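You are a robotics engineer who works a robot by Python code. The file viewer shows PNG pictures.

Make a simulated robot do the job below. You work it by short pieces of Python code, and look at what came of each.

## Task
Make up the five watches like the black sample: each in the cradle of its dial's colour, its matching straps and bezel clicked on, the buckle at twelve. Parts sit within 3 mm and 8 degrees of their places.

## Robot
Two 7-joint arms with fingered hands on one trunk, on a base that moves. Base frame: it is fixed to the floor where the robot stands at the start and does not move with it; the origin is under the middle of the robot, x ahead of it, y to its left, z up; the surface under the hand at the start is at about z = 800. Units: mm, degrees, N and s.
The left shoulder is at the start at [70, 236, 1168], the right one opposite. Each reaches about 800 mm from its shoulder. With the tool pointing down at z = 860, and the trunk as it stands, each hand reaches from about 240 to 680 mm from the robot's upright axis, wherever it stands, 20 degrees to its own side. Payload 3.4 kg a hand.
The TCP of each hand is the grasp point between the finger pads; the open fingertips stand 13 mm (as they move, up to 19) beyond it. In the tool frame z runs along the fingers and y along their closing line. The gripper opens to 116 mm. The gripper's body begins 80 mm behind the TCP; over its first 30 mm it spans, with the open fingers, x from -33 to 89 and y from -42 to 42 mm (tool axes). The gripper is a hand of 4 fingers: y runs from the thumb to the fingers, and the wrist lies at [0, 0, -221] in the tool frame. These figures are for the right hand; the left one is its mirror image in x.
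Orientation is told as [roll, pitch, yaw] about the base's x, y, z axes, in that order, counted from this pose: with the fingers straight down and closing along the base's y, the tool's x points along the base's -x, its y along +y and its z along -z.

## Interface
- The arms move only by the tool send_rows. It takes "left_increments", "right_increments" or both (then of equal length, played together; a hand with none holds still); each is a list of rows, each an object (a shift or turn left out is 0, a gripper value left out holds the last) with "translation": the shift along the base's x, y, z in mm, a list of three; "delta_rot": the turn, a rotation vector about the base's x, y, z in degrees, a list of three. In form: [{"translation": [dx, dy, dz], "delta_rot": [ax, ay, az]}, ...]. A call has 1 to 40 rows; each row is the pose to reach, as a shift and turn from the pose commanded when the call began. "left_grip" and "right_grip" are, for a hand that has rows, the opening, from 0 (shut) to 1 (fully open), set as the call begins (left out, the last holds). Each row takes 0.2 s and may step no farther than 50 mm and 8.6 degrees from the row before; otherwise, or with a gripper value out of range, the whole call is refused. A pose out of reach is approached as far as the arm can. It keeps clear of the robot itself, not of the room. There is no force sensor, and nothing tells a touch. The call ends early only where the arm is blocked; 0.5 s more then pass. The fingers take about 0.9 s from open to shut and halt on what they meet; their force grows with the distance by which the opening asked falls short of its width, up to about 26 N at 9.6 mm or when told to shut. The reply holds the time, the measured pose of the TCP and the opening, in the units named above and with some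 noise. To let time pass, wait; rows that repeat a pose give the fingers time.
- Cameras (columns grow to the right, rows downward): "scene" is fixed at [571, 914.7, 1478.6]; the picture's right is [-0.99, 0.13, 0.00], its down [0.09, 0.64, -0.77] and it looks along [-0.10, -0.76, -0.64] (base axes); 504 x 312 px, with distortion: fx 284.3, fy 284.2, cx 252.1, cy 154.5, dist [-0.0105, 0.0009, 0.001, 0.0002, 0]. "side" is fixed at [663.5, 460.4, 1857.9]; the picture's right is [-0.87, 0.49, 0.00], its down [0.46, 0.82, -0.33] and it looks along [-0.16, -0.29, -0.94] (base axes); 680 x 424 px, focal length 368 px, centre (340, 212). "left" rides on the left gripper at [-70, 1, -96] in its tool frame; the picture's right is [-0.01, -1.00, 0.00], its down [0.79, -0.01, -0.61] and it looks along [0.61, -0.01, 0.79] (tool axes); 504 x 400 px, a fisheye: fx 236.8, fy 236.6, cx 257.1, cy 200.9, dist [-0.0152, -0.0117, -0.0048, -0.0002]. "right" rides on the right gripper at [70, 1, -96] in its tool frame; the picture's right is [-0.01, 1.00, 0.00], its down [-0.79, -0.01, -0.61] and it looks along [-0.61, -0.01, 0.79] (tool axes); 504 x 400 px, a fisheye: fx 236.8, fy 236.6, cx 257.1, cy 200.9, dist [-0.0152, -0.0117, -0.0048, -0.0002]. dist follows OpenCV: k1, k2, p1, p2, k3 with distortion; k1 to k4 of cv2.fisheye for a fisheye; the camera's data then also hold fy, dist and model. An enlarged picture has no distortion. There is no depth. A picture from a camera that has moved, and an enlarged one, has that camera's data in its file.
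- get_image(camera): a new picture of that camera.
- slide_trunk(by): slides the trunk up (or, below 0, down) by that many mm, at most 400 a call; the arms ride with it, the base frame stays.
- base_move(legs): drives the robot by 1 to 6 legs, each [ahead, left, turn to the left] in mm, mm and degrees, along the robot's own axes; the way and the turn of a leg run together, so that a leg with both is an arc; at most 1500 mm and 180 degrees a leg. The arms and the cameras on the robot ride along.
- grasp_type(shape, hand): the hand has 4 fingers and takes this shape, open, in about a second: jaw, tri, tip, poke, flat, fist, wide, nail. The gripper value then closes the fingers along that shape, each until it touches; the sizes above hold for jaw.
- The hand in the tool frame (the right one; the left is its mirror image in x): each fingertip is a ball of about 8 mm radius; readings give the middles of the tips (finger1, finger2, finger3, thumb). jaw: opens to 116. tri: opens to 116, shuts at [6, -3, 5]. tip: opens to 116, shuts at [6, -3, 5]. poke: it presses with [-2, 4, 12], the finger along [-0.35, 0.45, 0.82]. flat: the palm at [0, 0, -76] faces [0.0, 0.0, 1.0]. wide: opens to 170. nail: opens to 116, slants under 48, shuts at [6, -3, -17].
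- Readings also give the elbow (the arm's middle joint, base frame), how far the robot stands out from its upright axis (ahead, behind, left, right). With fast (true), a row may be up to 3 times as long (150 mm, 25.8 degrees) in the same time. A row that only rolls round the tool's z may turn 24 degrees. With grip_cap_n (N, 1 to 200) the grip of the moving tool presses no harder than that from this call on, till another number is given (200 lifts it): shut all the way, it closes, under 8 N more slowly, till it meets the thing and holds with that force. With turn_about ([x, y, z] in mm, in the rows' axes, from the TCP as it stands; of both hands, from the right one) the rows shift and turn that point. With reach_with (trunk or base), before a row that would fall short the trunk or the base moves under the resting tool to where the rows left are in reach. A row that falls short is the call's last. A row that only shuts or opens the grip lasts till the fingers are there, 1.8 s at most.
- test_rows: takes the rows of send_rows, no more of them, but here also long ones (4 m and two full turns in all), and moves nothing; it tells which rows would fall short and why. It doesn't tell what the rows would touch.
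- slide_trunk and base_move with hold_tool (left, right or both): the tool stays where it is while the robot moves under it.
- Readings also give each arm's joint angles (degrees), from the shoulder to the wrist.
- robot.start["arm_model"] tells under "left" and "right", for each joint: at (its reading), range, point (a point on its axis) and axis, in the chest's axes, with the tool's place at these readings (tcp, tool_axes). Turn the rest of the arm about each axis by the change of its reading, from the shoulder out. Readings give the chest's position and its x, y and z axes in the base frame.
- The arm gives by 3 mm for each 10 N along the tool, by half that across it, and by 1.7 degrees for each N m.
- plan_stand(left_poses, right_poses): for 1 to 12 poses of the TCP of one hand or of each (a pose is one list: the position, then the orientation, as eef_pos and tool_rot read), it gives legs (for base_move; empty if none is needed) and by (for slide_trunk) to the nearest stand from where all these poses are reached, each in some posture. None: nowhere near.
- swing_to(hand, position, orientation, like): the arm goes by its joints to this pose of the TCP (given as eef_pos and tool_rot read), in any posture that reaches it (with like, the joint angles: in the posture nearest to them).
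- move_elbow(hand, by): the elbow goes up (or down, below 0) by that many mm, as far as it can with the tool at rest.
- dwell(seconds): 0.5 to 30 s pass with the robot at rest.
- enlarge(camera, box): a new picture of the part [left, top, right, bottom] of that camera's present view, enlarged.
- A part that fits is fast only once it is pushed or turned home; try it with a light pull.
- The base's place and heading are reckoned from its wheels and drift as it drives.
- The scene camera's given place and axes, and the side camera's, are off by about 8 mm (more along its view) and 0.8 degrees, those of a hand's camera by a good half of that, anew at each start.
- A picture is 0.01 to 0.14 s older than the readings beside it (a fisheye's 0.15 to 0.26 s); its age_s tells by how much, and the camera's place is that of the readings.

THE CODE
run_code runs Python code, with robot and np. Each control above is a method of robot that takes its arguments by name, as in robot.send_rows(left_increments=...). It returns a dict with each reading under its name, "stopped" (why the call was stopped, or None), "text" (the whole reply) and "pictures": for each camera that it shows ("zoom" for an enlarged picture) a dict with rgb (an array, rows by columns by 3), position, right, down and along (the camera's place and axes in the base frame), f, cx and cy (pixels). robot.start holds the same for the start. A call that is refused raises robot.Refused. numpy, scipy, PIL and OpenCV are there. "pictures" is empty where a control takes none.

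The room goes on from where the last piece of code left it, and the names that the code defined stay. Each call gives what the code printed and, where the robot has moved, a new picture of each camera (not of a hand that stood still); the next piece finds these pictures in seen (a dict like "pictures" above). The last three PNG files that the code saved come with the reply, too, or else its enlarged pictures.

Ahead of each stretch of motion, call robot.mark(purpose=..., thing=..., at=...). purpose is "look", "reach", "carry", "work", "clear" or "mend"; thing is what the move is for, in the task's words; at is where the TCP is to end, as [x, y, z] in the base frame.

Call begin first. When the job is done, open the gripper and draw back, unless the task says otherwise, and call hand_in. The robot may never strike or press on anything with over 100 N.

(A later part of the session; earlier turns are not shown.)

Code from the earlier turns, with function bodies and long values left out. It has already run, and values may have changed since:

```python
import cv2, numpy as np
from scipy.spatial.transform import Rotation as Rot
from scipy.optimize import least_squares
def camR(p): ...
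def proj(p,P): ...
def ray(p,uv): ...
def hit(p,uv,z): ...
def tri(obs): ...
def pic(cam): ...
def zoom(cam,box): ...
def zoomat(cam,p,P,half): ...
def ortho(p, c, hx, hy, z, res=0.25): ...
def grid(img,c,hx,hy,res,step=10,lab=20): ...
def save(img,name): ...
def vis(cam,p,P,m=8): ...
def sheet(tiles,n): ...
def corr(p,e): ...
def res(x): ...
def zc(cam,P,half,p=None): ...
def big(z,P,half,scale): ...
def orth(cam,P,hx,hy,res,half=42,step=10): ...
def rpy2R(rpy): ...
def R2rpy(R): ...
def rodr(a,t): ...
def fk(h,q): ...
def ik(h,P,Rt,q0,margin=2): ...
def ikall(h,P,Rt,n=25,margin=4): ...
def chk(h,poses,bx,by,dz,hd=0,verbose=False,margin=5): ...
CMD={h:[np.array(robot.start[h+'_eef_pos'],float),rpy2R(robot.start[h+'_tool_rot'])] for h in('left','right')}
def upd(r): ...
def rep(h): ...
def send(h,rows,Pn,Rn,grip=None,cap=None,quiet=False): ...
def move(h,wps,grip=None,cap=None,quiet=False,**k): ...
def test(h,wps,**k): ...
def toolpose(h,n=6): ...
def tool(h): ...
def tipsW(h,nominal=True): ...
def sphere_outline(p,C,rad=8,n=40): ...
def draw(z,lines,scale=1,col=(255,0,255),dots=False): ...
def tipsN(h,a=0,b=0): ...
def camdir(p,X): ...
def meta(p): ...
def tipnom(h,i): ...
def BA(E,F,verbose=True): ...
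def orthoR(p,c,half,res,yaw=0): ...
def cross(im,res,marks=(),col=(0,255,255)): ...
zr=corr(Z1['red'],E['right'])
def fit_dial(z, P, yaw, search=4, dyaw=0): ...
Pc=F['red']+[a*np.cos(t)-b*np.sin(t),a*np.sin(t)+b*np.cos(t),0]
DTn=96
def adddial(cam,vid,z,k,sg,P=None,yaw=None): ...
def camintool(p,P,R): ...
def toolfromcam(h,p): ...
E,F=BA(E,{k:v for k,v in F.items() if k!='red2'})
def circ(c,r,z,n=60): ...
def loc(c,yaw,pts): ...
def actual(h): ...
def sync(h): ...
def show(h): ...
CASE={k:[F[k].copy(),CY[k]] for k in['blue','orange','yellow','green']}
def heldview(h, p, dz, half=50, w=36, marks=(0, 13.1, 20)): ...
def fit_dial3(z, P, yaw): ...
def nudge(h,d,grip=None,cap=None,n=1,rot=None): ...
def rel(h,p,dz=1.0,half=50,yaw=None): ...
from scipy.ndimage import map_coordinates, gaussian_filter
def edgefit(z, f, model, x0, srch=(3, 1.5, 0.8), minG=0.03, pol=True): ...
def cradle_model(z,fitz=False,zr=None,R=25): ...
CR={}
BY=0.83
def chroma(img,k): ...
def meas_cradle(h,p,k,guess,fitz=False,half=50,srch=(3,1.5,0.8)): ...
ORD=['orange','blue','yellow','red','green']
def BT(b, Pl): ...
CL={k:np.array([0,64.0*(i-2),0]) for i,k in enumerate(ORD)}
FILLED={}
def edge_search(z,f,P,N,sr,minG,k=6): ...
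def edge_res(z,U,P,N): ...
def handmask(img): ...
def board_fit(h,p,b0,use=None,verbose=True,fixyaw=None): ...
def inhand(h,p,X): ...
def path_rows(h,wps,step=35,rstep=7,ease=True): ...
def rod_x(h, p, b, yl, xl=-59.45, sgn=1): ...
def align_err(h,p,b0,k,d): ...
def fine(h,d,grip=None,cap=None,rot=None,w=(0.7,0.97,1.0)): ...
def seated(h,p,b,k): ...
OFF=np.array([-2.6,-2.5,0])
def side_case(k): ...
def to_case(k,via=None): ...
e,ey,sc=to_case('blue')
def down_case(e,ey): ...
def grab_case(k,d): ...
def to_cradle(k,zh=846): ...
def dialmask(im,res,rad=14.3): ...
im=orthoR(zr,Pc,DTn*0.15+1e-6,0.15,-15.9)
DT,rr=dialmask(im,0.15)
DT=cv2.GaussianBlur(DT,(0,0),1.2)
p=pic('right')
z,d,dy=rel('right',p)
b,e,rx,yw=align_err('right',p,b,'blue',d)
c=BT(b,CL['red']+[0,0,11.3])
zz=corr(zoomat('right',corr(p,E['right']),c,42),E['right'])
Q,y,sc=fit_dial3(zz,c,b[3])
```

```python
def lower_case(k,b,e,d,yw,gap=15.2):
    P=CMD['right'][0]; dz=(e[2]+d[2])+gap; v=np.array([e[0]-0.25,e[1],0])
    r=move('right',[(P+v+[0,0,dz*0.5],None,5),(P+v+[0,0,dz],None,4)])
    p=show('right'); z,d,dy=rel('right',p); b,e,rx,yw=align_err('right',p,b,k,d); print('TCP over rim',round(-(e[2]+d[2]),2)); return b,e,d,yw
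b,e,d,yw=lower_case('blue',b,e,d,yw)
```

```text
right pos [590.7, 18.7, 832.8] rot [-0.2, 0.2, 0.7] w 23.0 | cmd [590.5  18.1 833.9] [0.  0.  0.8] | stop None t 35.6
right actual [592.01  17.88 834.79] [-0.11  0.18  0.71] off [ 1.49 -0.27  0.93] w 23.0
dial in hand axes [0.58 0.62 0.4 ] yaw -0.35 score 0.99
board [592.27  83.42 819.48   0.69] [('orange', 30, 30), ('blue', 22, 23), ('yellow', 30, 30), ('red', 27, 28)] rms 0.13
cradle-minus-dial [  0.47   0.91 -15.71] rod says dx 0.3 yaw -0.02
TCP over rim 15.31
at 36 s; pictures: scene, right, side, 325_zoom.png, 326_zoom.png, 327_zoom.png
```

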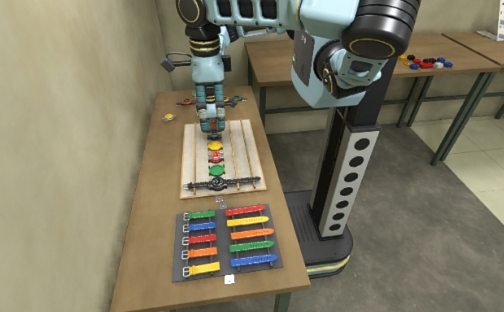

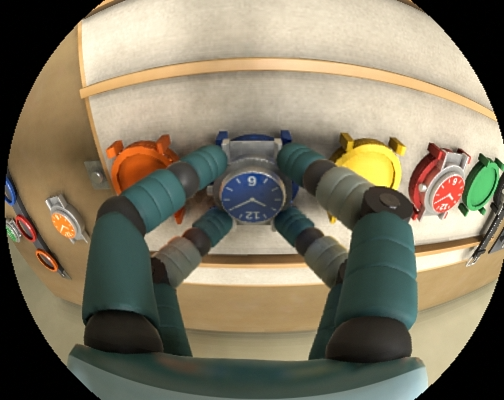

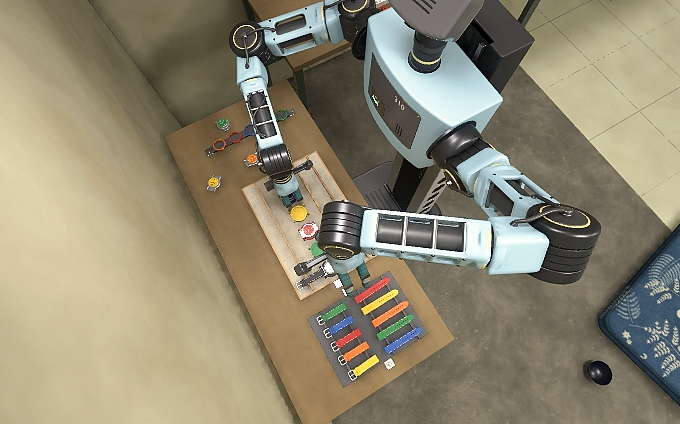

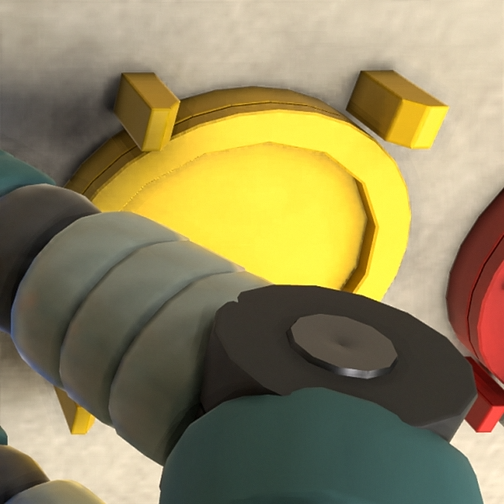

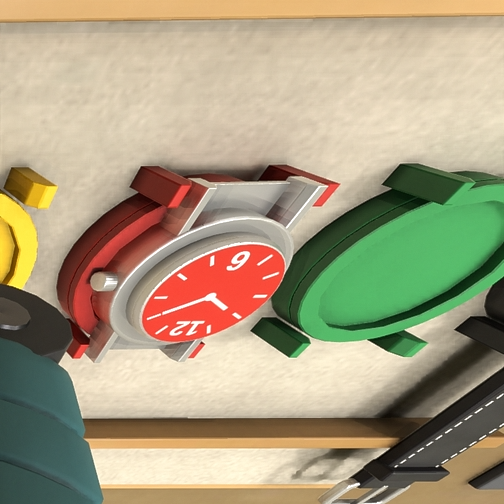

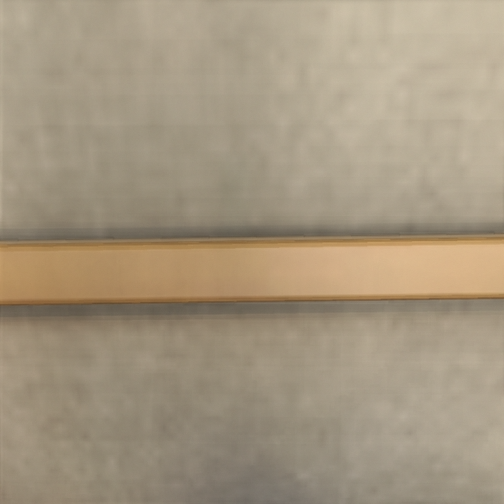

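```python
def recheck(k,b):
    p=show('right'); z,d,dy=rel('right',p); b,e,rx,yw=align_err('right',p,b,k,d); print('TCP over rim',round(-(e[2]+d[2]),2)); return b,e,d,yw
r=upd(robot.dwell(seconds=0.5)); b,e,d,yw=recheck('blue',b); save(pic('right')['rgb'],'a.png')
```

```text
right actual [592.13  17.76 834.8 ] [-0.11  0.17  0.7 ] off [ 1.62 -0.38  0.95] w 23.0
dial in hand axes [0.57 0.63 0.41] yaw -0.35 score 0.99
board [592.03  83.31 819.57   0.7 ] [('orange', 30, 30), ('blue', 22, 22), ('yellow', 30, 30), ('red', 26, 26)] rms 0.12
cradle-minus-dial [  0.14   0.92 -15.64] rod says dx 0.3 yaw 0.0
TCP over rim 15.23
at 36 s; pictures: scene, side, a.png
```

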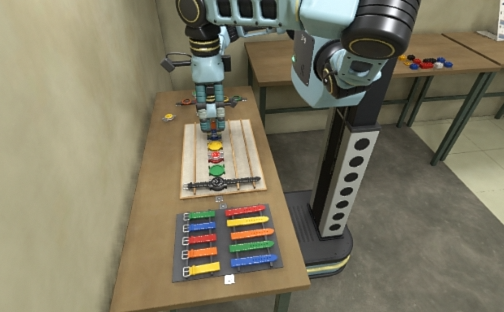

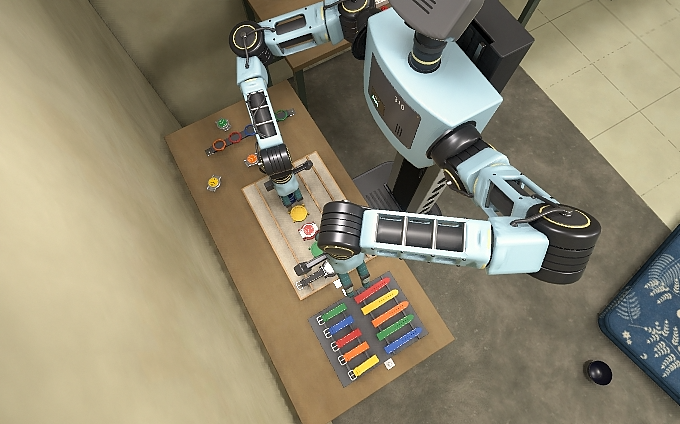

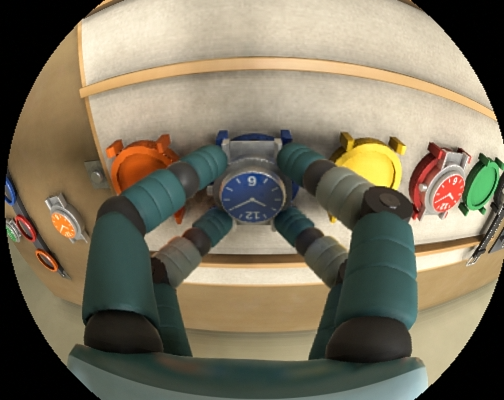

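```python
r=fine('right',[0,0.65,-0.6],w=(0.6,0.95,0.99,1.0)); b,e,d,yw=recheck('blue',b); save(pic('right')['rgb'],'a.png')
```

```text
right pos [590.9, 19.2, 832.4] rot [-0.1, 0.2, 0.7] w 23.1 | cmd [590.5  18.8 833.3] [0.  0.  0.8] | stop None t 37.1
right actual [592.17  18.29 834.45] [-0.05  0.2   0.71] off [ 1.66 -0.51  1.2 ] w 23.1
dial in hand axes [0.6  0.35 0.4 ] yaw -0.35 score 0.99
board [592.02  83.26 819.66   0.71] [('orange', 30, 30), ('blue', 22, 22), ('yellow', 30, 30), ('red', 27, 27)] rms 0.13
cradle-minus-dial [  0.06   0.62 -15.19] rod says dx 0.3 yaw 0.0
TCP over rim 14.79
at 37 s; pictures: scene, side, a.png
```

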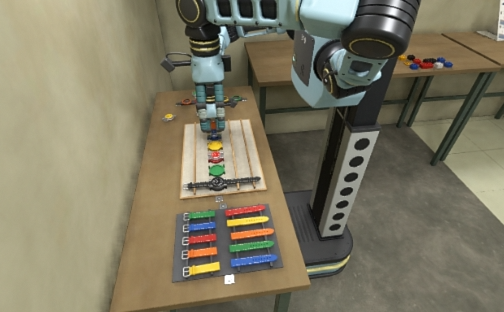

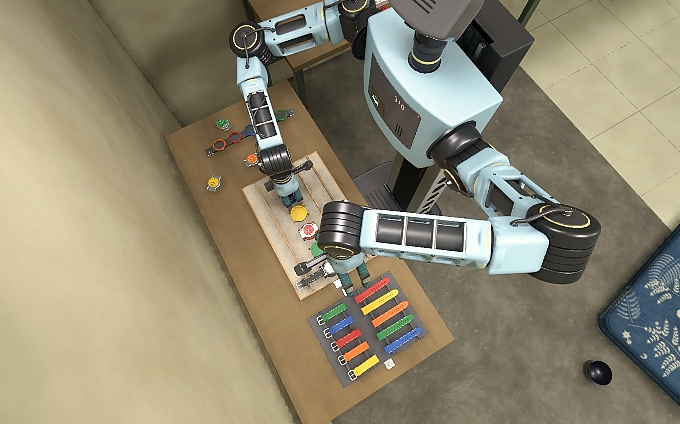

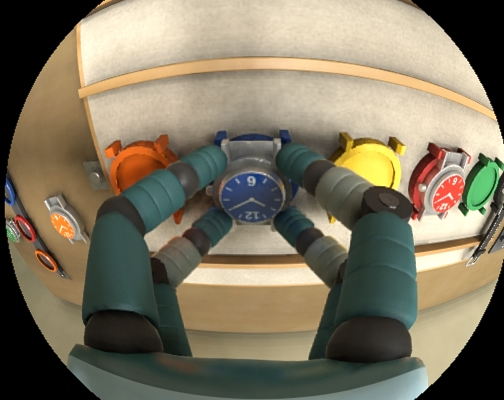

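```python
def release_case(k,b):
    robot.mark(purpose='clear',thing=k+' watch case',at=[float(v) for v in CMD['right'][0]+[0,0,30]])
    r=nudge('right',[0,0,0],grip=36,n=1); FILLED[k]=True
    p=pic('right'); b,z=seated('right',p,b,k); save(z['rgb'],'a.png'); return b
r=fine('right',[0,0.65,0.3],w=(0.6,0.95,1.0)); b,e,d,yw=recheck('blue',b)
if abs(e[1])<0.45 and abs(e[0]-0.25)<0.5: b=release_case('blue',b)
```

```text
right pos [590.7, 19.1, 833.3] rot [-0.2, 0.2, 0.7] w 23.1 | cmd [590.5  19.4 833.6] [0.  0.  0.8] | stop None t 37.8
right actual [591.74  18.59 833.01] [-0.11  0.16  0.8 ] off [ 1.23 -0.85 -0.54] w 23.1
dial in hand axes [0.56 0.34 0.45] yaw -0.35 score 0.99
board [591.57  83.34 818.1    0.83] [('orange', 30, 30), ('blue', 13, 14), ('yellow', 30, 30), ('red', 27, 27)] rms 0.13
cradle-minus-dial [  0.2    0.41 -15.37] rod says dx 0.25 yaw 0.03
TCP over rim 14.91
right pos [590.6, 19.3, 832.9] rot [-0.2, 0.1, 0.7] w 36.6 | cmd [590.5  19.4 833.6] [0.  0.  0.8] | stop None t 38.8
board [591.58  83.12 818.19   0.81] [('orange', 32, 32), ('blue', 13, 13), ('yellow', 27, 27), ('red', 25, 26)] rms 0.12
blue dial on board [ 0.6  -0.03 10.8 ] yaw 0.85 score 1.0
at 39 s; pictures: scene, right, side, a.png
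```

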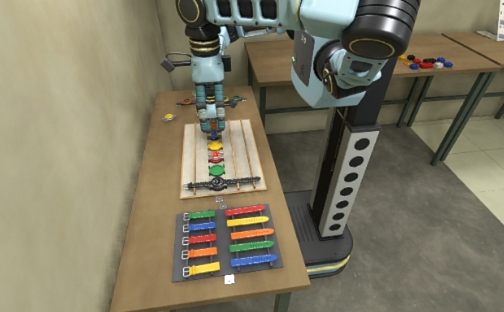

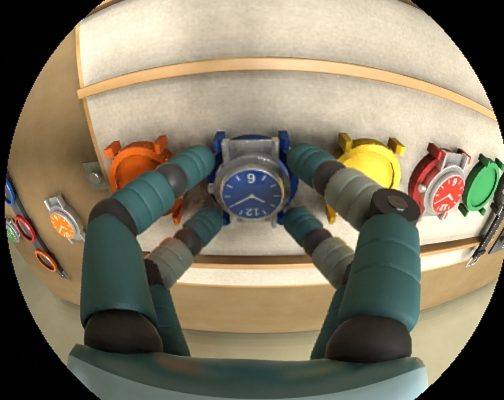

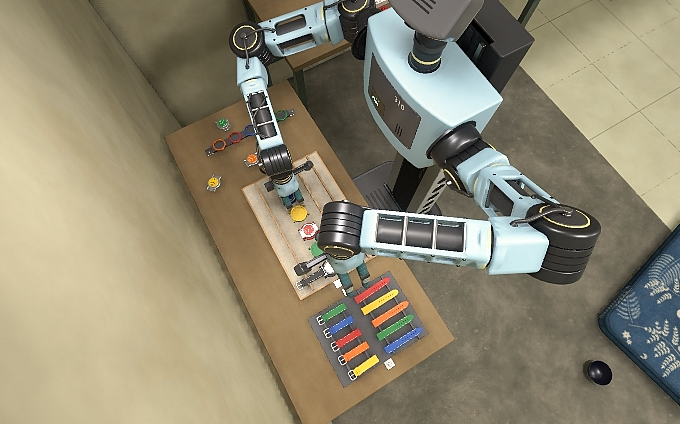

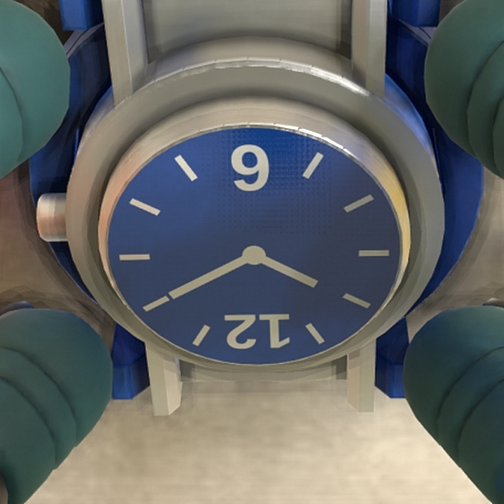

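```python
OFF=np.array([-3.4,-2.1,0])
def down_case(e,ey):
    P=CMD['right'][0]; y=R2rpy(CMD['right'][1])[2]+ey*0.7
    v=np.array([e[0],e[1],0]); v=np.sign(v)*np.maximum(np.abs(v)*0.5,np.abs(v)-1.0)
    r=move('right',[(P+v+[0,0,e[2]+5],(0,0,y),12),(P+v+[0,0,e[2]-2.3],None,5)])
    p=show('right'); return rel('right',p)
e,ey,sc=to_case('orange')
if sc>0.8 and np.hypot(*e[:2])<4: z,d,dy=down_case(e,ey)
```

```text
right pos [635.5, -155.1, 837.7] rot [-0.2, 0.2, 9.5] w 36.6 | cmd [ 635.2 -153.7  840. ] [0.  0.  9.4] | stop None t 41.4
right actual [ 636.47 -154.34  839.91] [-0.14  0.16  9.56] off [ 1.31 -0.63 -0.09] w 36.6
dial minus TCP [  0.13  -0.03 -24.31] yaw -0.06 score 0.99
right pos [636.4, -153.1, 813.2] rot [-0.1, 0.2, 9.4] w 36.8 | cmd [ 635.2 -153.7  813.4] [0.  0.  9.3] | stop None t 42.9
right actual [ 635.13 -154.1   813.66] [-0.07  0.12  9.48] off [-0.1  -0.38  0.27] w 36.8
dial in hand axes [ 0.1  -1.04  1.27] yaw -0.15 score 0.99
at 43 s; pictures: scene, right, side, 367_zoom.png, 370_zoom.png
```

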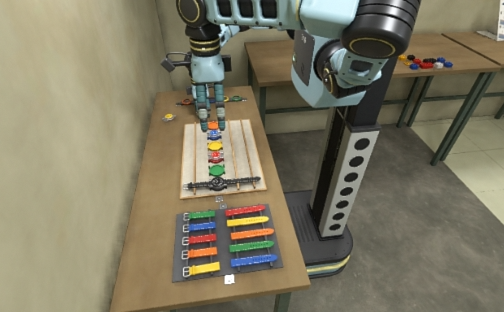

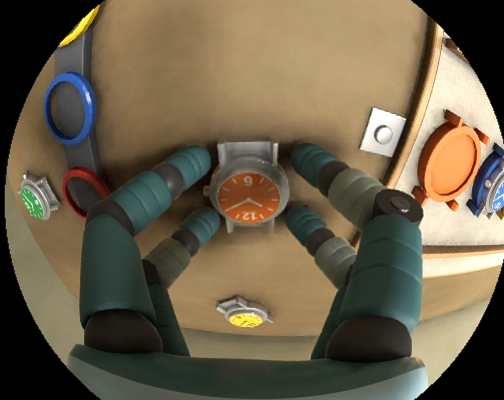

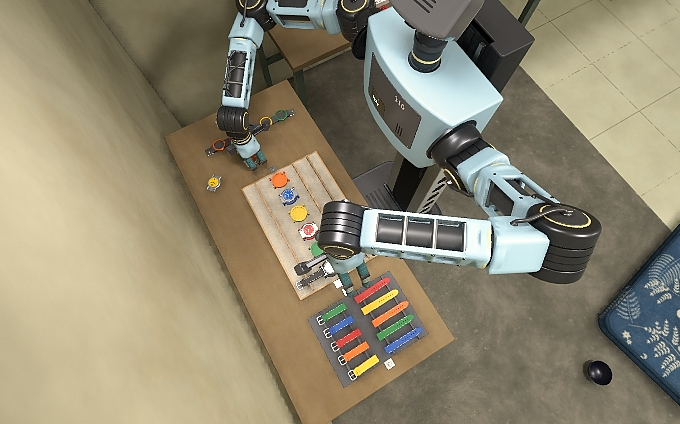

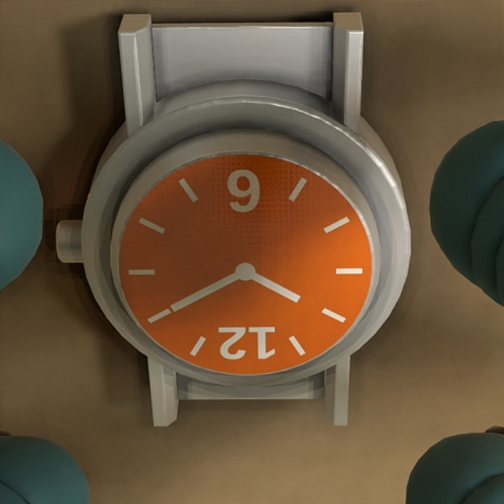

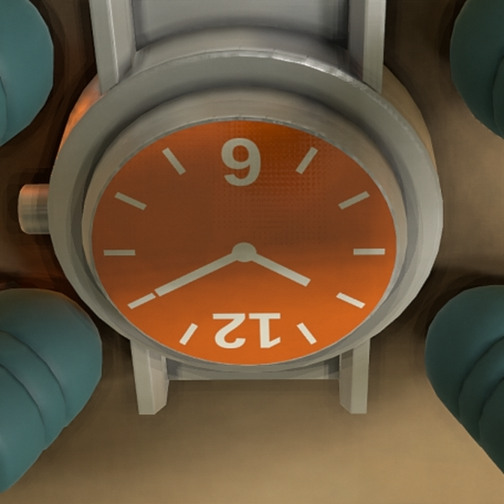

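```python
def lower_case(k,b,e,d,yw,gap=15.6,lead=(0,0.9)):
    P=CMD['right'][0]; dz=(e[2]+d[2])+gap; v=np.array([e[0]+lead[0],e[1]+lead[1],0])
    r=move('right',[(P+v+[0,0,dz*0.5],None,5),(P+v+[0,0,dz],None,4)])
    return recheck(k,b)
if grab_case('orange',d):
    b,e,rx,yw,dy=to_cradle('orange'); z,d,dy=rel('right',pic('right'))
    if np.hypot(*e[:2])<3.5: b,e,d,yw=lower_case('orange',b,e,d,yw)
save(pic('right')['rgb'],'a.png')
```

```text
right pos [636.8, -153.9, 813.8] rot [-0.1, 0.3, 9.4] w 23.6 | cmd [ 635.4 -154.4  813.4] [0.  0.  9.3] | stop None t 43.7
right pos [592.3, -43.9, 846.2] rot [-0.2, -0.2, 0.6] w 23.8 | cmd [591.9 -44.3 846. ] [0.  0.  0.8] | stop None t 46.5
right actual [593.3  -43.1  847.13] [-0.01 -0.12  0.76] off [1.38 1.23 1.13] w 23.8
dial in hand axes [0.   1.12 1.06] yaw -0.85 score 0.99
board [591.25  84.5  818.51   0.81] [('orange', 13, 17), ('blue', 10, 10), ('yellow', 62, 63)] rms 0.09
cradle-minus-dial [ -0.24  -1.5  -29.68] rod says dx 0.1 yaw 0.06
dial in hand axes [0.   1.12 1.06] yaw -0.85 score 0.99
right pos [591.8, -43.2, 832.2] rot [-0.2, -0.2, 0.6] w 23.8 | cmd [591.7 -44.9 833. ] [0.  0.  0.8] | stop None t 47.8
right actual [592.66 -44.94 834.21] [-0.07 -0.09  0.72] off [ 0.98 -0.01  1.23] w 23.8
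dial in hand axes [0.01 1.12 1.03] yaw -0.85 score 0.99
board [591.37  83.59 818.95   0.78] [('orange', 15, 19), ('blue', 13, 13), ('yellow', 62, 63)] rms 0.1
cradle-minus-dial [  0.46  -0.58 -16.29] rod says dx 0.1 yaw 0.06
TCP over rim 15.26
at 48 s; pictures: scene, right, side, a.png
```

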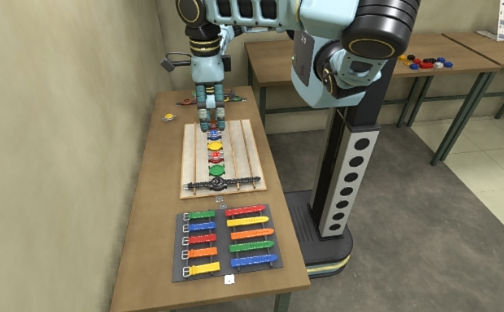

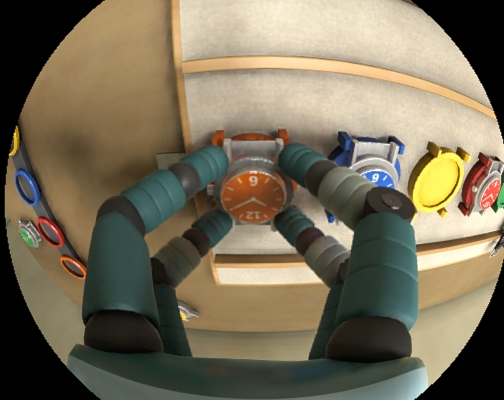

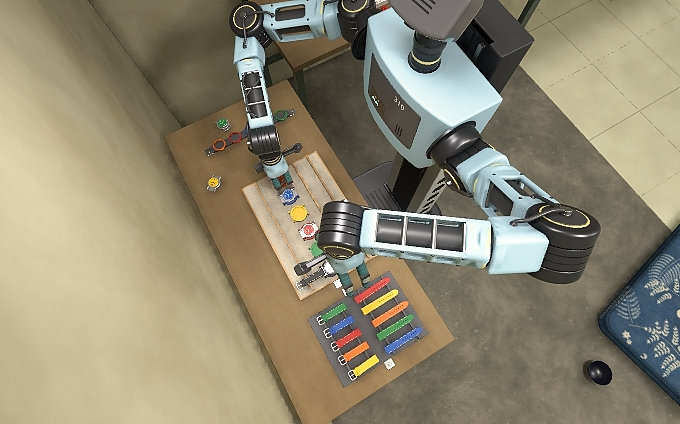

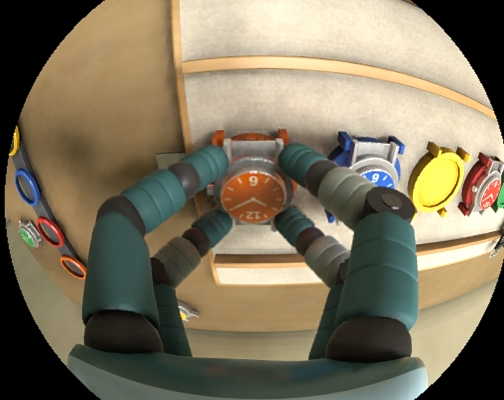

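```python
r=fine('right',[0.4,-0.5,-0.7],rot=[0,0,0.7],w=(0.6,0.95,1.0)); b,e,d,yw=recheck('orange',b)
if abs(e[1])<0.5 and abs(e[0])<0.5: b=release_case('orange',b)
```

```text
right pos [592.3, -43.4, 832.1] rot [-0.2, 0.1, 1.2] w 22.8 | cmd [592.1 -45.4 832.3] [0.  0.  1.5] | stop None t 48.5
right actual [594.41 -44.29 831.56] [-0.2  -0.06  1.27] off [ 2.33  1.14 -0.71] w 22.8
dial in hand axes [-0.23  1.11  1.23] yaw -1.15 score 0.99
board [592.92  83.91 816.13   0.96] [('orange', 14, 19), ('blue', 13, 13), ('yellow', 62, 63)] rms 0.11
cradle-minus-dial [  0.89  -0.91 -16.67] rod says dx 0.05 yaw -0.31
TCP over rim 15.43
at 49 s; pictures: scene, side, 395_zoom.png, 396_zoom.png, 397_zoom.png
```

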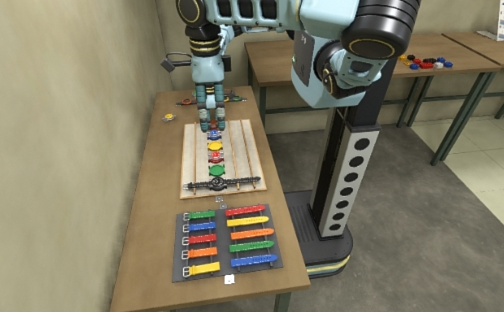

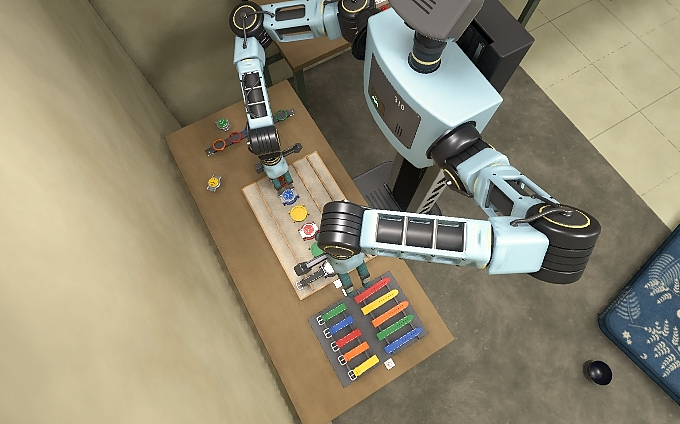

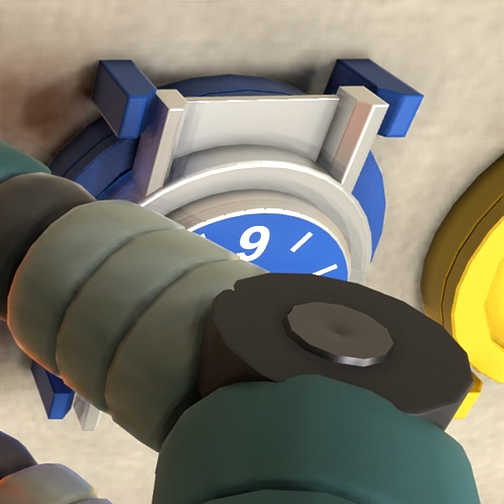

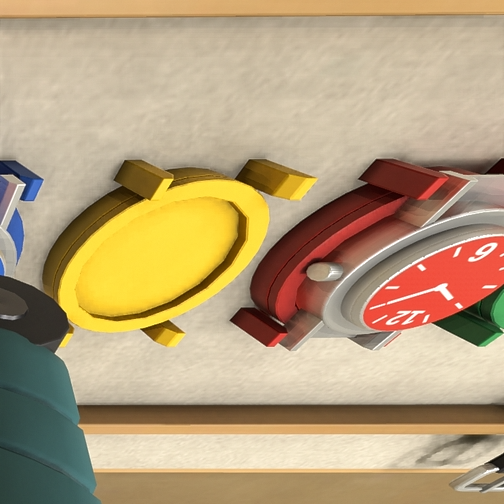

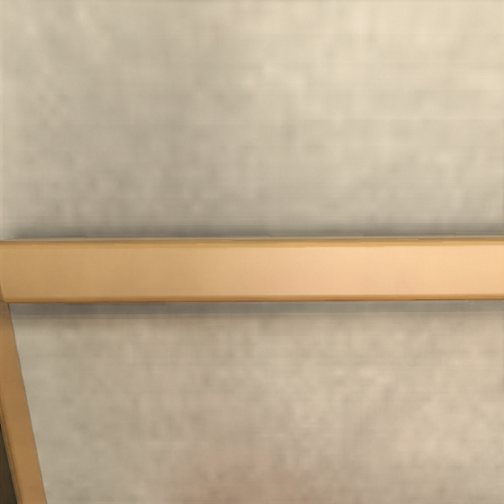

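```python
def lugview(h,p,b,k,d):
    c=BT(b,CL[k]); z=corr(zoomat(h,corr(p,E[h]),BT(b,CL[k]+[-22,0,4]),45),E[h]); P,R=toolfromcam(h,p)
    a=cross(orthoR(z,BT(b,CL[k]+[-24,0,-8]),24,0.07,b[3]),0.07,(0,14.25,18.5))
    Q=P+Rot.from_euler('z',R2rpy(R)[2],degrees=True).apply(d)
    cc=BT(b,CL[k]+[-24,0,0]); cc[2]=Q[2]-4.6
    a2=cross(orthoR(z,cc,24,0.07,b[3]),0.07,(0,13.1,3.5))
    save(np.hstack([a,a2]),'a.png')
lugview('right',pic('right'),b,'orange',d)
```

```text
at 49 s; pictures: a.png
```

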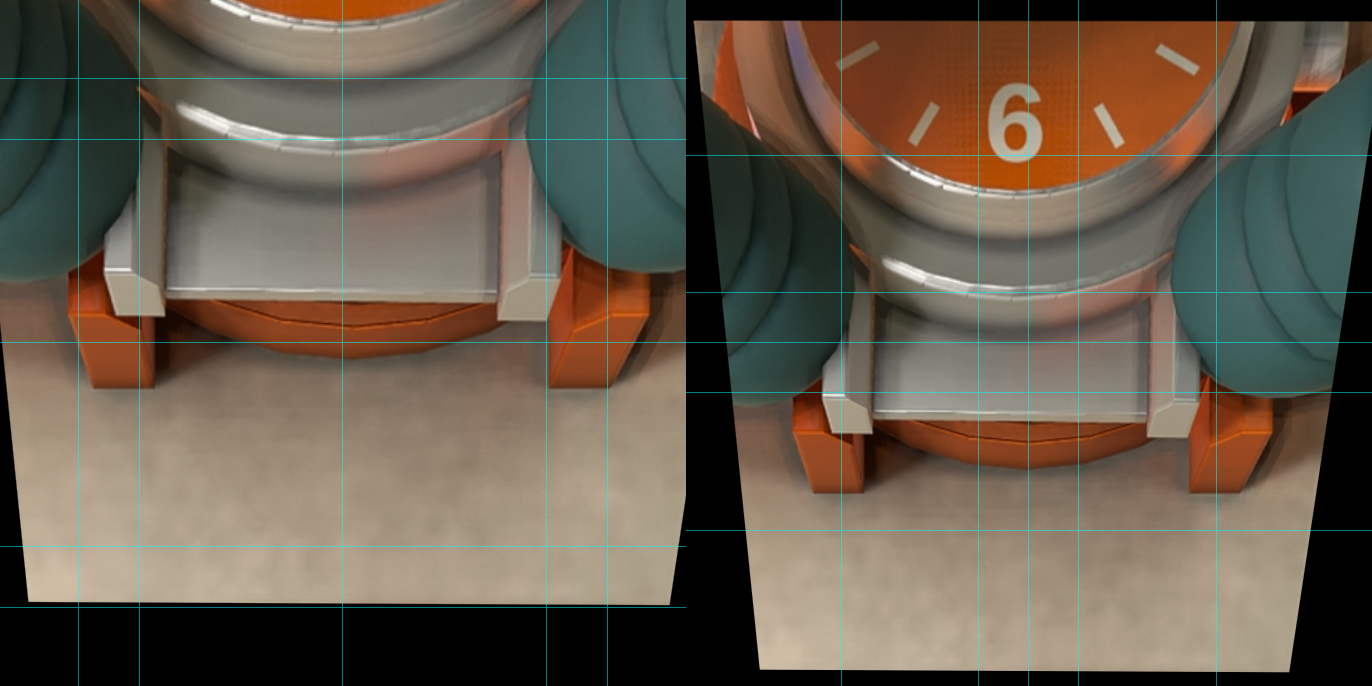

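```python
def edge_res(z,U,P,N,T=None):
    a=proj(z,P);b=proj(z,P+N*0.1); T=np.cross(N,[0,0,1.]) if T is None else T; t=proj(z,P+T*0.1)-a; t/=np.linalg.norm(t,axis=1,keepdims=True)
    n=np.stack([-t[:,1],t[:,0]],1); return ((U-a)*n).sum(1)/(((b-a)*n).sum(1)/0.1)
def board_fit(h,p,b0,use=None,verbose=True,fixyaw=None):
    pc=corr(p,E[h]); feats=[]; o=np.array(pc['position'])
    a=np.radians(np.arange(0,360,4.0)); N=np.stack([np.cos(a),np.sin(a),0*a],1)
    for k in (use or ORD):
        c=BT(b0,CL[k])
        if not vis(h,pc,c,30) or np.linalg.norm((c-o)[:2])>230: continue
        z=corr(zoomat(h,pc,c+[8*np.sign(o[0]-c[0]),0,0],55),E[h]); f=gaussian_filter(chroma(z['rgb'],k),0.8)
        near=((o-c-25*N)*N).sum(1)>0; Pl=CL[k]+25*N; Pl[near,2]-=8
        keep=~((np.abs(np.abs(N[:,1]*25)-16)<3.5)&(np.abs(N[:,0])>0.6))
        if k in FILLED: keep&=near
        Pl=Pl[keep];Nl=N[keep];Tl=np.cross(Nl,[0,0,1.]); wt=np.ones(len(Pl))*(1 if abs(o[1]-c[1])<90 else 0.5)
        if abs(o[1]-c[1])<12:
            sx=np.sign(o[0]-c[0]); ex=[]
            for sy in(-1,1):
                for zz in np.linspace(-7.3,-3,8):
                    ex.append((CL[k]+[27.1*sx,18.1*sy,zz],[0,sy,0],[0,0,1]))
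                    if zz<-5.5: ex.append((CL[k]+[27.1*sx,13.8*sy,zz],[0,-sy,0],[0,0,1]))
                for yy in np.linspace(14.6,17.3,5): ex.append((CL[k]+[27.1*sx,yy*sy,-8],[sx,0,0],[0,1,0]))
            ex=np.array(ex,float); Pl=np.vstack([Pl,ex[:,0]]);Nl=np.vstack([Nl,ex[:,1]]);Tl=np.vstack([Tl,ex[:,2]]); wt=np.r_[wt,np.full(len(ex),1.5)]
        hm=cv2.dilate(handmask(z['rgb']).astype(np.uint8),np.ones((9,9),np.uint8))
        feats.append((k,z,f,Pl,Nl,Tl,wt,hm))
    b=np.array(b0,float)
    for sr in(3.5,1.8,0.9):
        D=[]
        for k,z,f,Pl,Nl,Tl,wt,hm in feats:
            U,ok=edge_search(z,f,BT(b,Pl),Nl,sr,0.2); ij=np.clip(U.astype(int),0,503); ok&=hm[ij[:,1],ij[:,0]]==0; D.append((z,U[ok],Pl[ok],Nl[ok],Tl[ok],wt[ok],k))
        def res(y):
            r=[edge_res(z,U,BT(y,Pl),Nl,Tl)*wt for z,U,Pl,Nl,Tl,wt,k in D if len(U)]
            return np.concatenate(r+[[(y[3]-b0[3])*(1 if fixyaw is None else 30),(y[2]-b0[2])*0.1]])
        s=least_squares(res,b,loss='soft_l1' if sr>3 else 'cauchy',f_scale=0.25); b=s.x
    if verbose: print('board',b.round(2),[(k,int((np.abs(edge_res(z,U,BT(b,Pl),Nl,Tl))<0.35).sum()),len(U)) for z,U,Pl,Nl,Tl,wt,k in D if len(U)],'rms',np.sqrt(np.mean(s.fun[np.abs(s.fun)<0.35]**2)).round(2))
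    return b
b,e,d,yw=recheck('orange',b)
P=CMD['right'][0]
rows=[{'translation':t} for t in([0.2,-0.3,1.8],[e[0]*0.5,e[1]*0.8,1.8],[e[0]*0.5,e[1]*0.8,1.0],[e[0]*0.5,e[1]*0.8,0.9])]
r=send('right',rows,P+rows[-1]['translation'],CMD['right'][1]); b,e,d,yw=recheck('orange',b); lugview('right',pic('right'),b,'orange',d)
```

```text
right actual [594.41 -44.29 831.56] [-0.2  -0.06  1.27] off [ 2.33  1.14 -0.71] w 22.8
dial in hand axes [-0.23  1.11  1.23] yaw -1.15 score 0.99
board [592.85  83.36 816.63   0.93] [('orange', 52, 56), ('blue', 9, 9), ('yellow', 13, 14)] rms 0.09
cradle-minus-dial [  0.73  -1.46 -16.17] rod says dx 0.2 yaw -0.35
TCP over rim 14.94
right pos [594.2, -46.0, 832.8] rot [-0.1, 0.0, 1.2] w 22.4 | cmd [592.4 -46.6 833.2] [0.  0.  1.5] | stop None t 49.4
right actual [593.05 -45.8  833.12] [-0.08 -0.26  1.33] off [ 0.6   0.79 -0.06] w 22.4
dial in hand axes [-0.61  0.96  1.57] yaw -1.15 score 0.99
board [591.21  83.57 818.02   0.88] [('orange', 52, 54), ('blue', 11, 11), ('yellow', 12, 16)] rms 0.11
cradle-minus-dial [  0.77   0.43 -16.67] rod says dx 0.2 yaw -0.45
TCP over rim 15.1
at 49 s; pictures: scene, side, a.png
```

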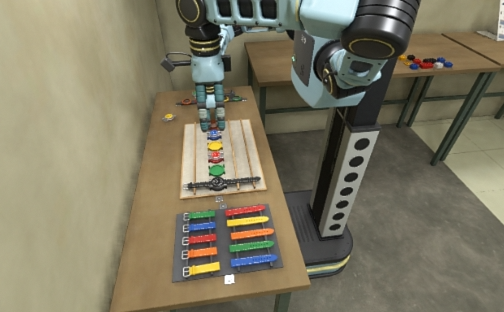

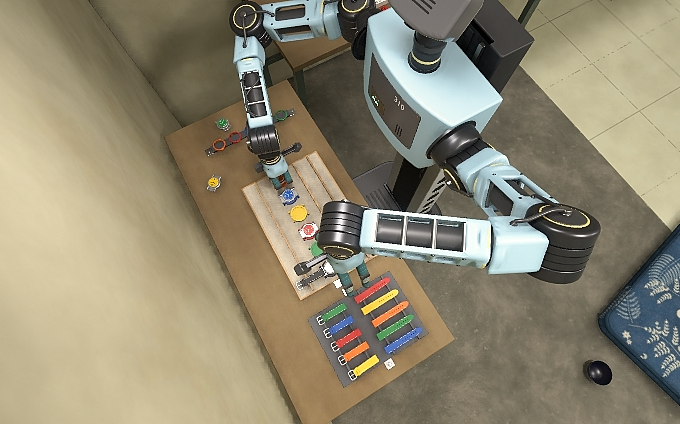

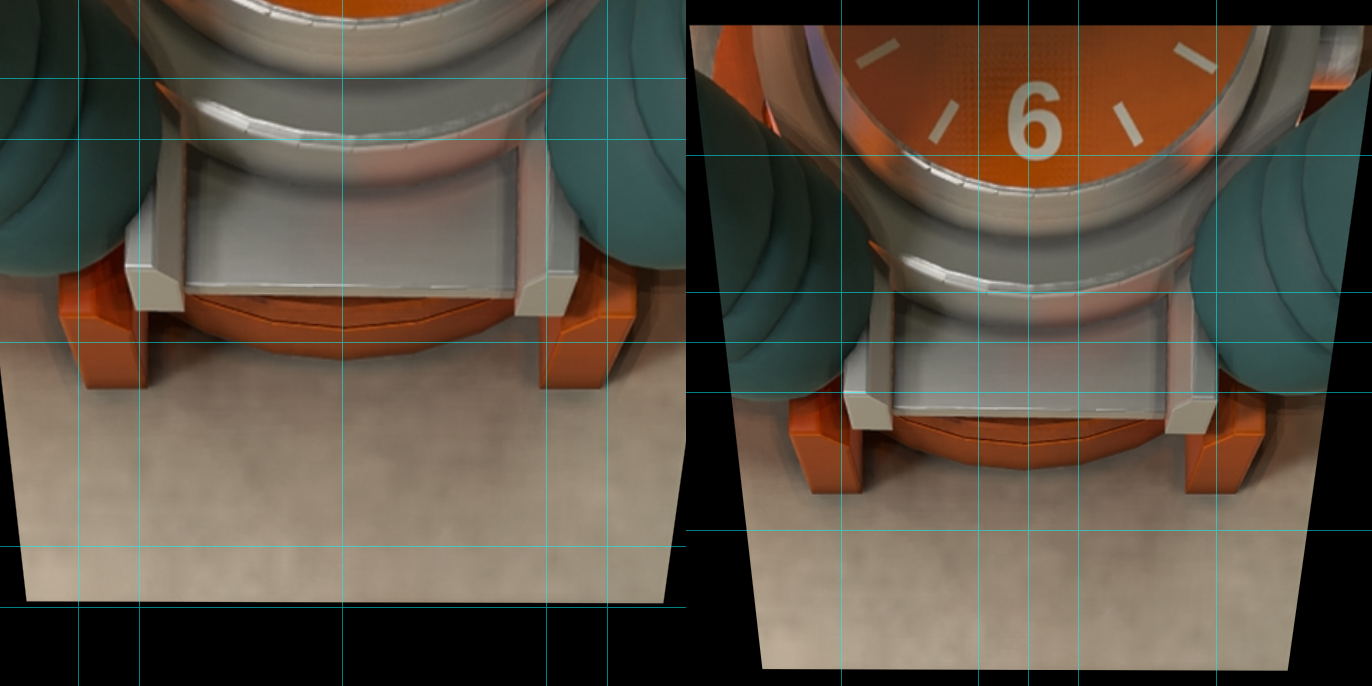

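```python
r=fine('right',[0.55,0.2,-0.2],w=(0.6,0.95,1.0)); b,e,d,yw=recheck('orange',b)
if abs(e[1])<0.55 and abs(e[0])<0.6: b=release_case('orange',b)
else: lugview('right',pic('right'),b,'orange',d)
```

```text
right pos [594.7, -45.8, 832.7] rot [-0.1, 0.1, 1.2] w 22.4 | cmd [593.  -46.4 833. ] [0.  0.  1.5] | stop None t 50.2
right actual [593.41 -45.62 833.38] [-0.09 -0.06  1.25] off [0.41 0.78 0.4 ] w 22.4
dial in hand axes [-0.45  0.85  1.36] yaw -1.15 score 0.99
board [591.86  83.89 818.59   0.78] [('orange', 54, 55), ('blue', 9, 10), ('yellow', 15, 15)] rms 0.09
cradle-minus-dial [  0.67   0.66 -16.15] rod says dx 0.2 yaw -0.48
TCP over rim 14.79
at 50 s; pictures: scene, side, a.png
```

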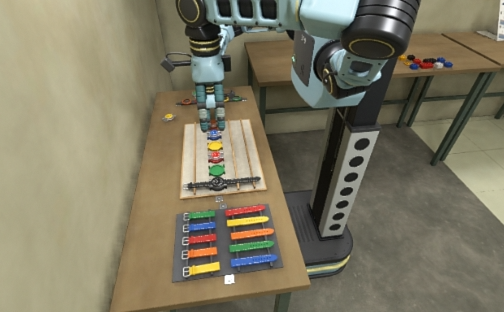

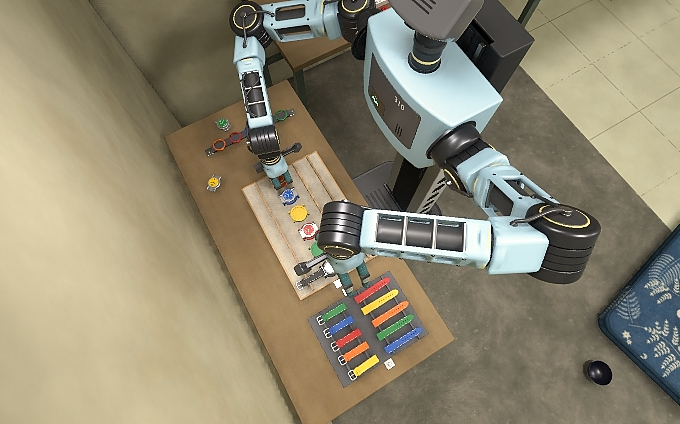

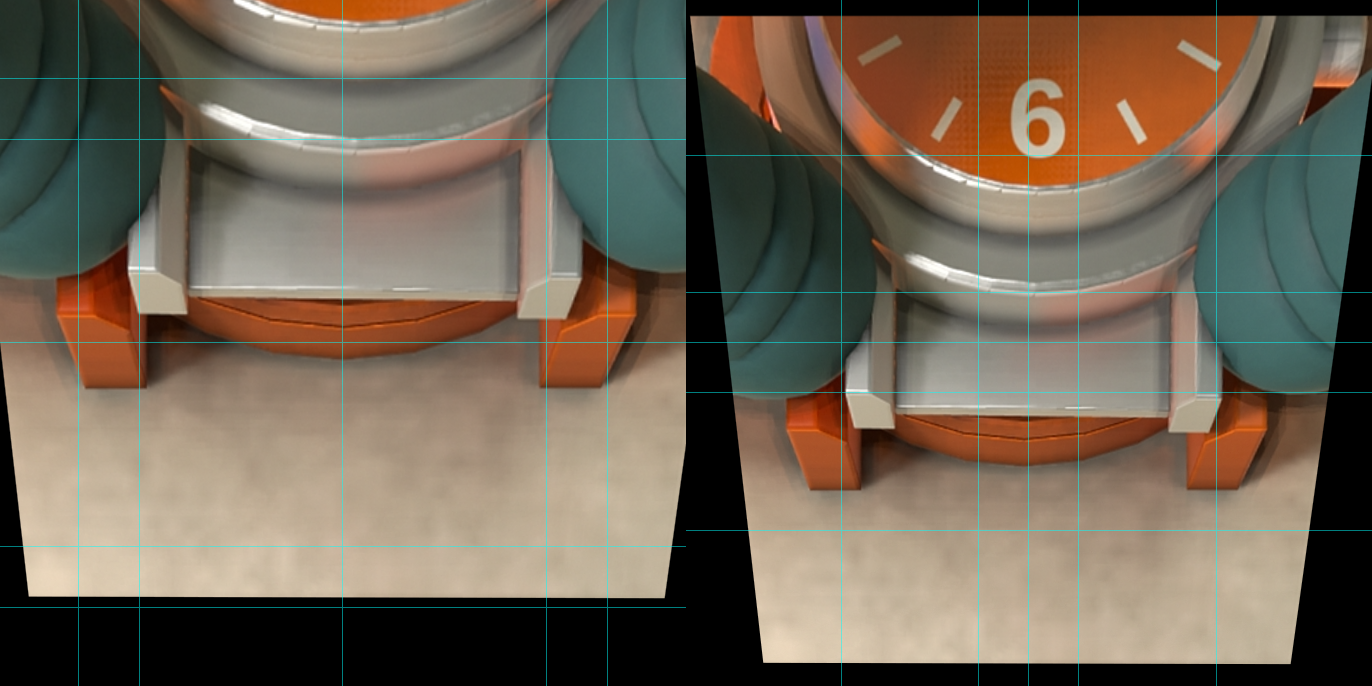

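```python
r=fine('right',[0.45,0.7,0.6],w=(0.6,0.95,1.0)); b,e,d,yw=recheck('orange',b)
if abs(e[1])<0.7 and abs(e[0])<0.7: b=release_case('orange',b)
else: lugview('right',pic('right'),b,'orange',d)
```

```text
right pos [594.3, -44.8, 832.8] rot [-0.1, 0.0, 1.2] w 22.4 | cmd [593.4 -45.7 833.6] [0.  0.  1.5] | stop None t 51.3
right actual [595.41 -45.33 832.75] [-0.09 -0.12  1.24] off [ 1.96  0.37 -0.83] w 22.4
dial in hand axes [-0.53  0.8   1.48] yaw -1.35 score 0.99
board [592.27  83.49 817.66   0.76] [('orange', 51, 53), ('blue', 10, 10), ('yellow', 14, 16)] rms 0.1
cradle-minus-dial [ -0.89   0.06 -16.57] rod says dx 0.2 yaw -0.48
TCP over rim 15.09
at 51 s; pictures: scene, side, a.png
```

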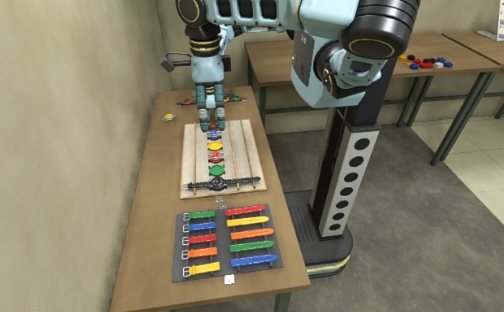

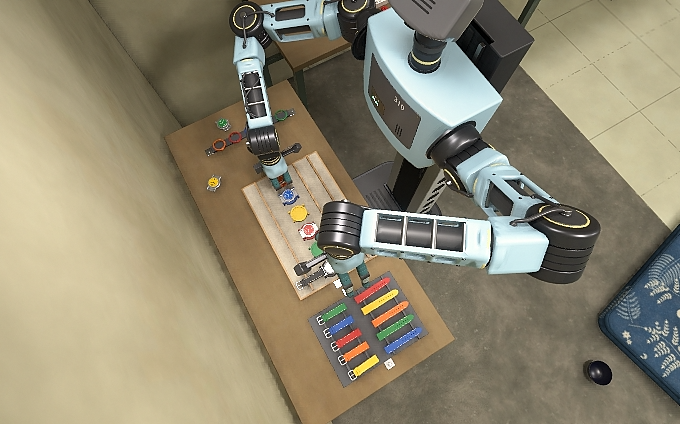

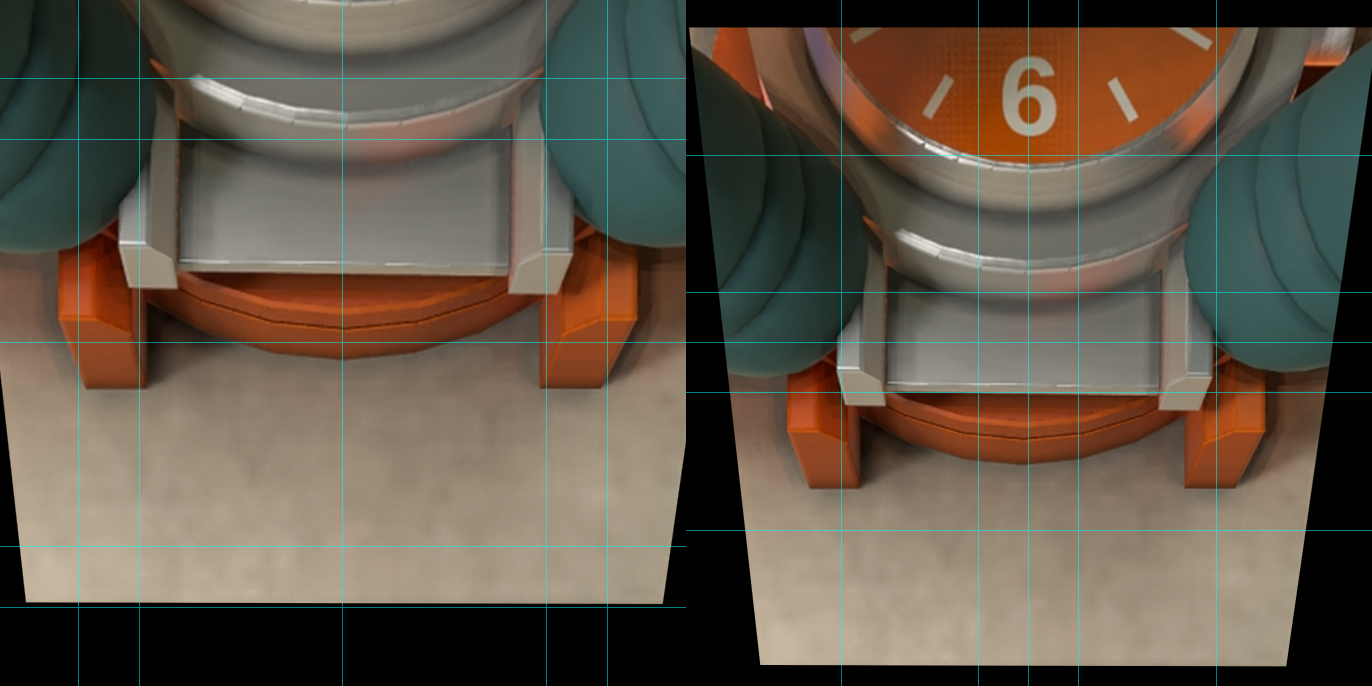

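```python
r=fine('right',[-0.7,0.0,-0.7],w=(0.6,0.95,1.0)); b,e,d,yw=recheck('orange',b)
if abs(e[1])<0.7 and abs(e[0])<0.7: b=release_case('orange',b)
else: lugview('right',pic('right'),b,'orange',d)
```

```text
right pos [594.2, -44.7, 832.7] rot [-0.1, 0.0, 1.2] w 22.4 | cmd [592.7 -45.7 832.9] [0.  0.  1.5] | stop None t 51.9
right actual [595.29 -45.22 832.65] [-0.09 -0.11  1.25] off [ 2.55  0.48 -0.23] w 22.4
dial in hand axes [-0.52  0.8   1.46] yaw -1.35 score 0.99
board [592.44  83.18 817.82   0.77] [('orange', 50, 53), ('blue', 9, 9), ('yellow', 12, 15)] rms 0.1
cradle-minus-dial [ -0.6   -0.36 -16.29] rod says dx 0.15 yaw -0.48
TCP over rim 14.83
right pos [593.2, -45.9, 832.6] rot [-0.1, 0.0, 1.2] w 36.2 | cmd [592.7 -45.7 832.9] [0.  0.  1.5] | stop None t 52.9
board [592.4   83.14 817.79   0.76] [('orange', 43, 44), ('blue', 9, 10), ('yellow', 11, 13)] rms 0.1
orange dial on board [-0.43 -0.09 11.27] yaw 0.65 score 0.99
at 53 s; pictures: scene, right, side, a.png
```

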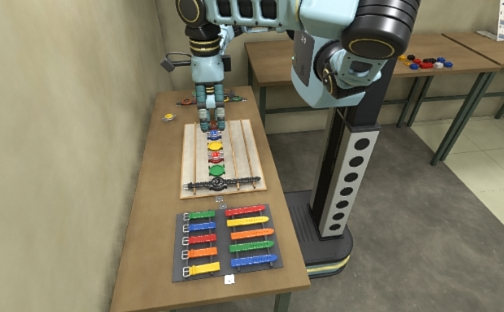

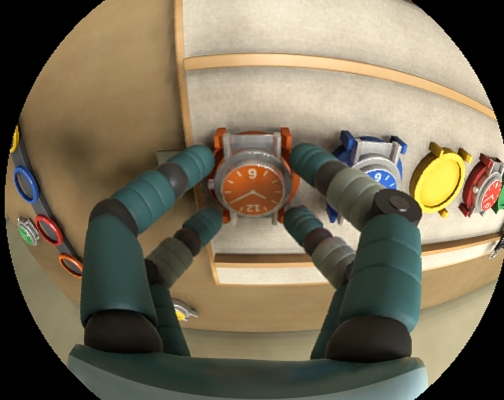

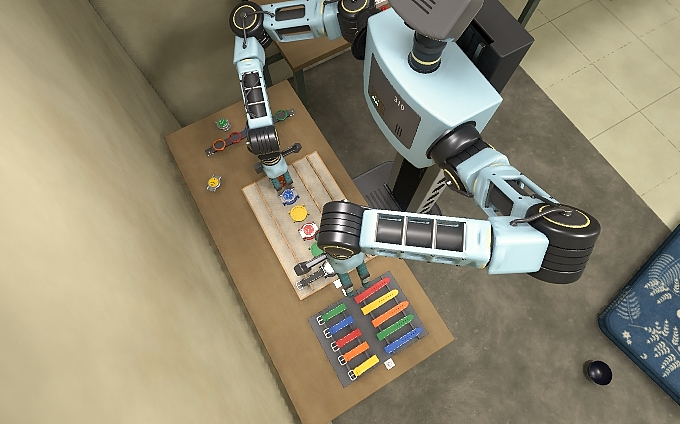

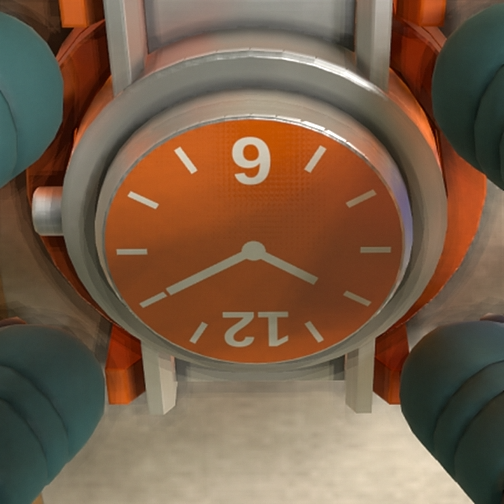

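```python
T=CASE['yellow'][0]+OFF
test('right',[((T[0],T[1],860),(0,0,44.5)),((T[0],T[1],813),None)])
e,ey,sc=to_case('yellow')
if sc>0.8 and np.hypot(*e[:2])<4: z,d,dy=down_case(e,ey)
```

```text
every row is in reach
right fingertips at the last pose, as now bent (base frame): [[743.0, -133.0, 807.0], [770.0, -106.0, 808.0], [807.0, -144.0, 808.0], [780.0, -170.0, 807.0]]
right pos [774.1, -138.3, 838.1] rot [0.2, 0.0, 44.3] w 36.2 | cmd [ 774.7 -138.4  840. ] [ 0.   0.  44.5] | stop None t 56.0
right actual [ 776.01 -137.76  839.83] [ 0.3  -0.03 44.37] off [ 1.34  0.66 -0.17] w 36.2
dial minus TCP [  0.58  -2.66 -23.47] yaw 0.28 score 0.99
right pos [776.3, -138.5, 813.4] rot [0.0, -0.1, 44.8] w 35.9 | cmd [ 775.  -140.1  814.2] [ 0.   0.  44.7] | stop None t 57.5
right actual [ 776.33 -138.47  815.65] [-0.13 -0.2  44.84] off [1.38 1.62 1.42] w 35.9
dial in hand axes [-1.4  -0.17  1.04] yaw -0.15 score 0.99
at 58 s; pictures: scene, right, side, 454_zoom.png, 457_zoom.png
```

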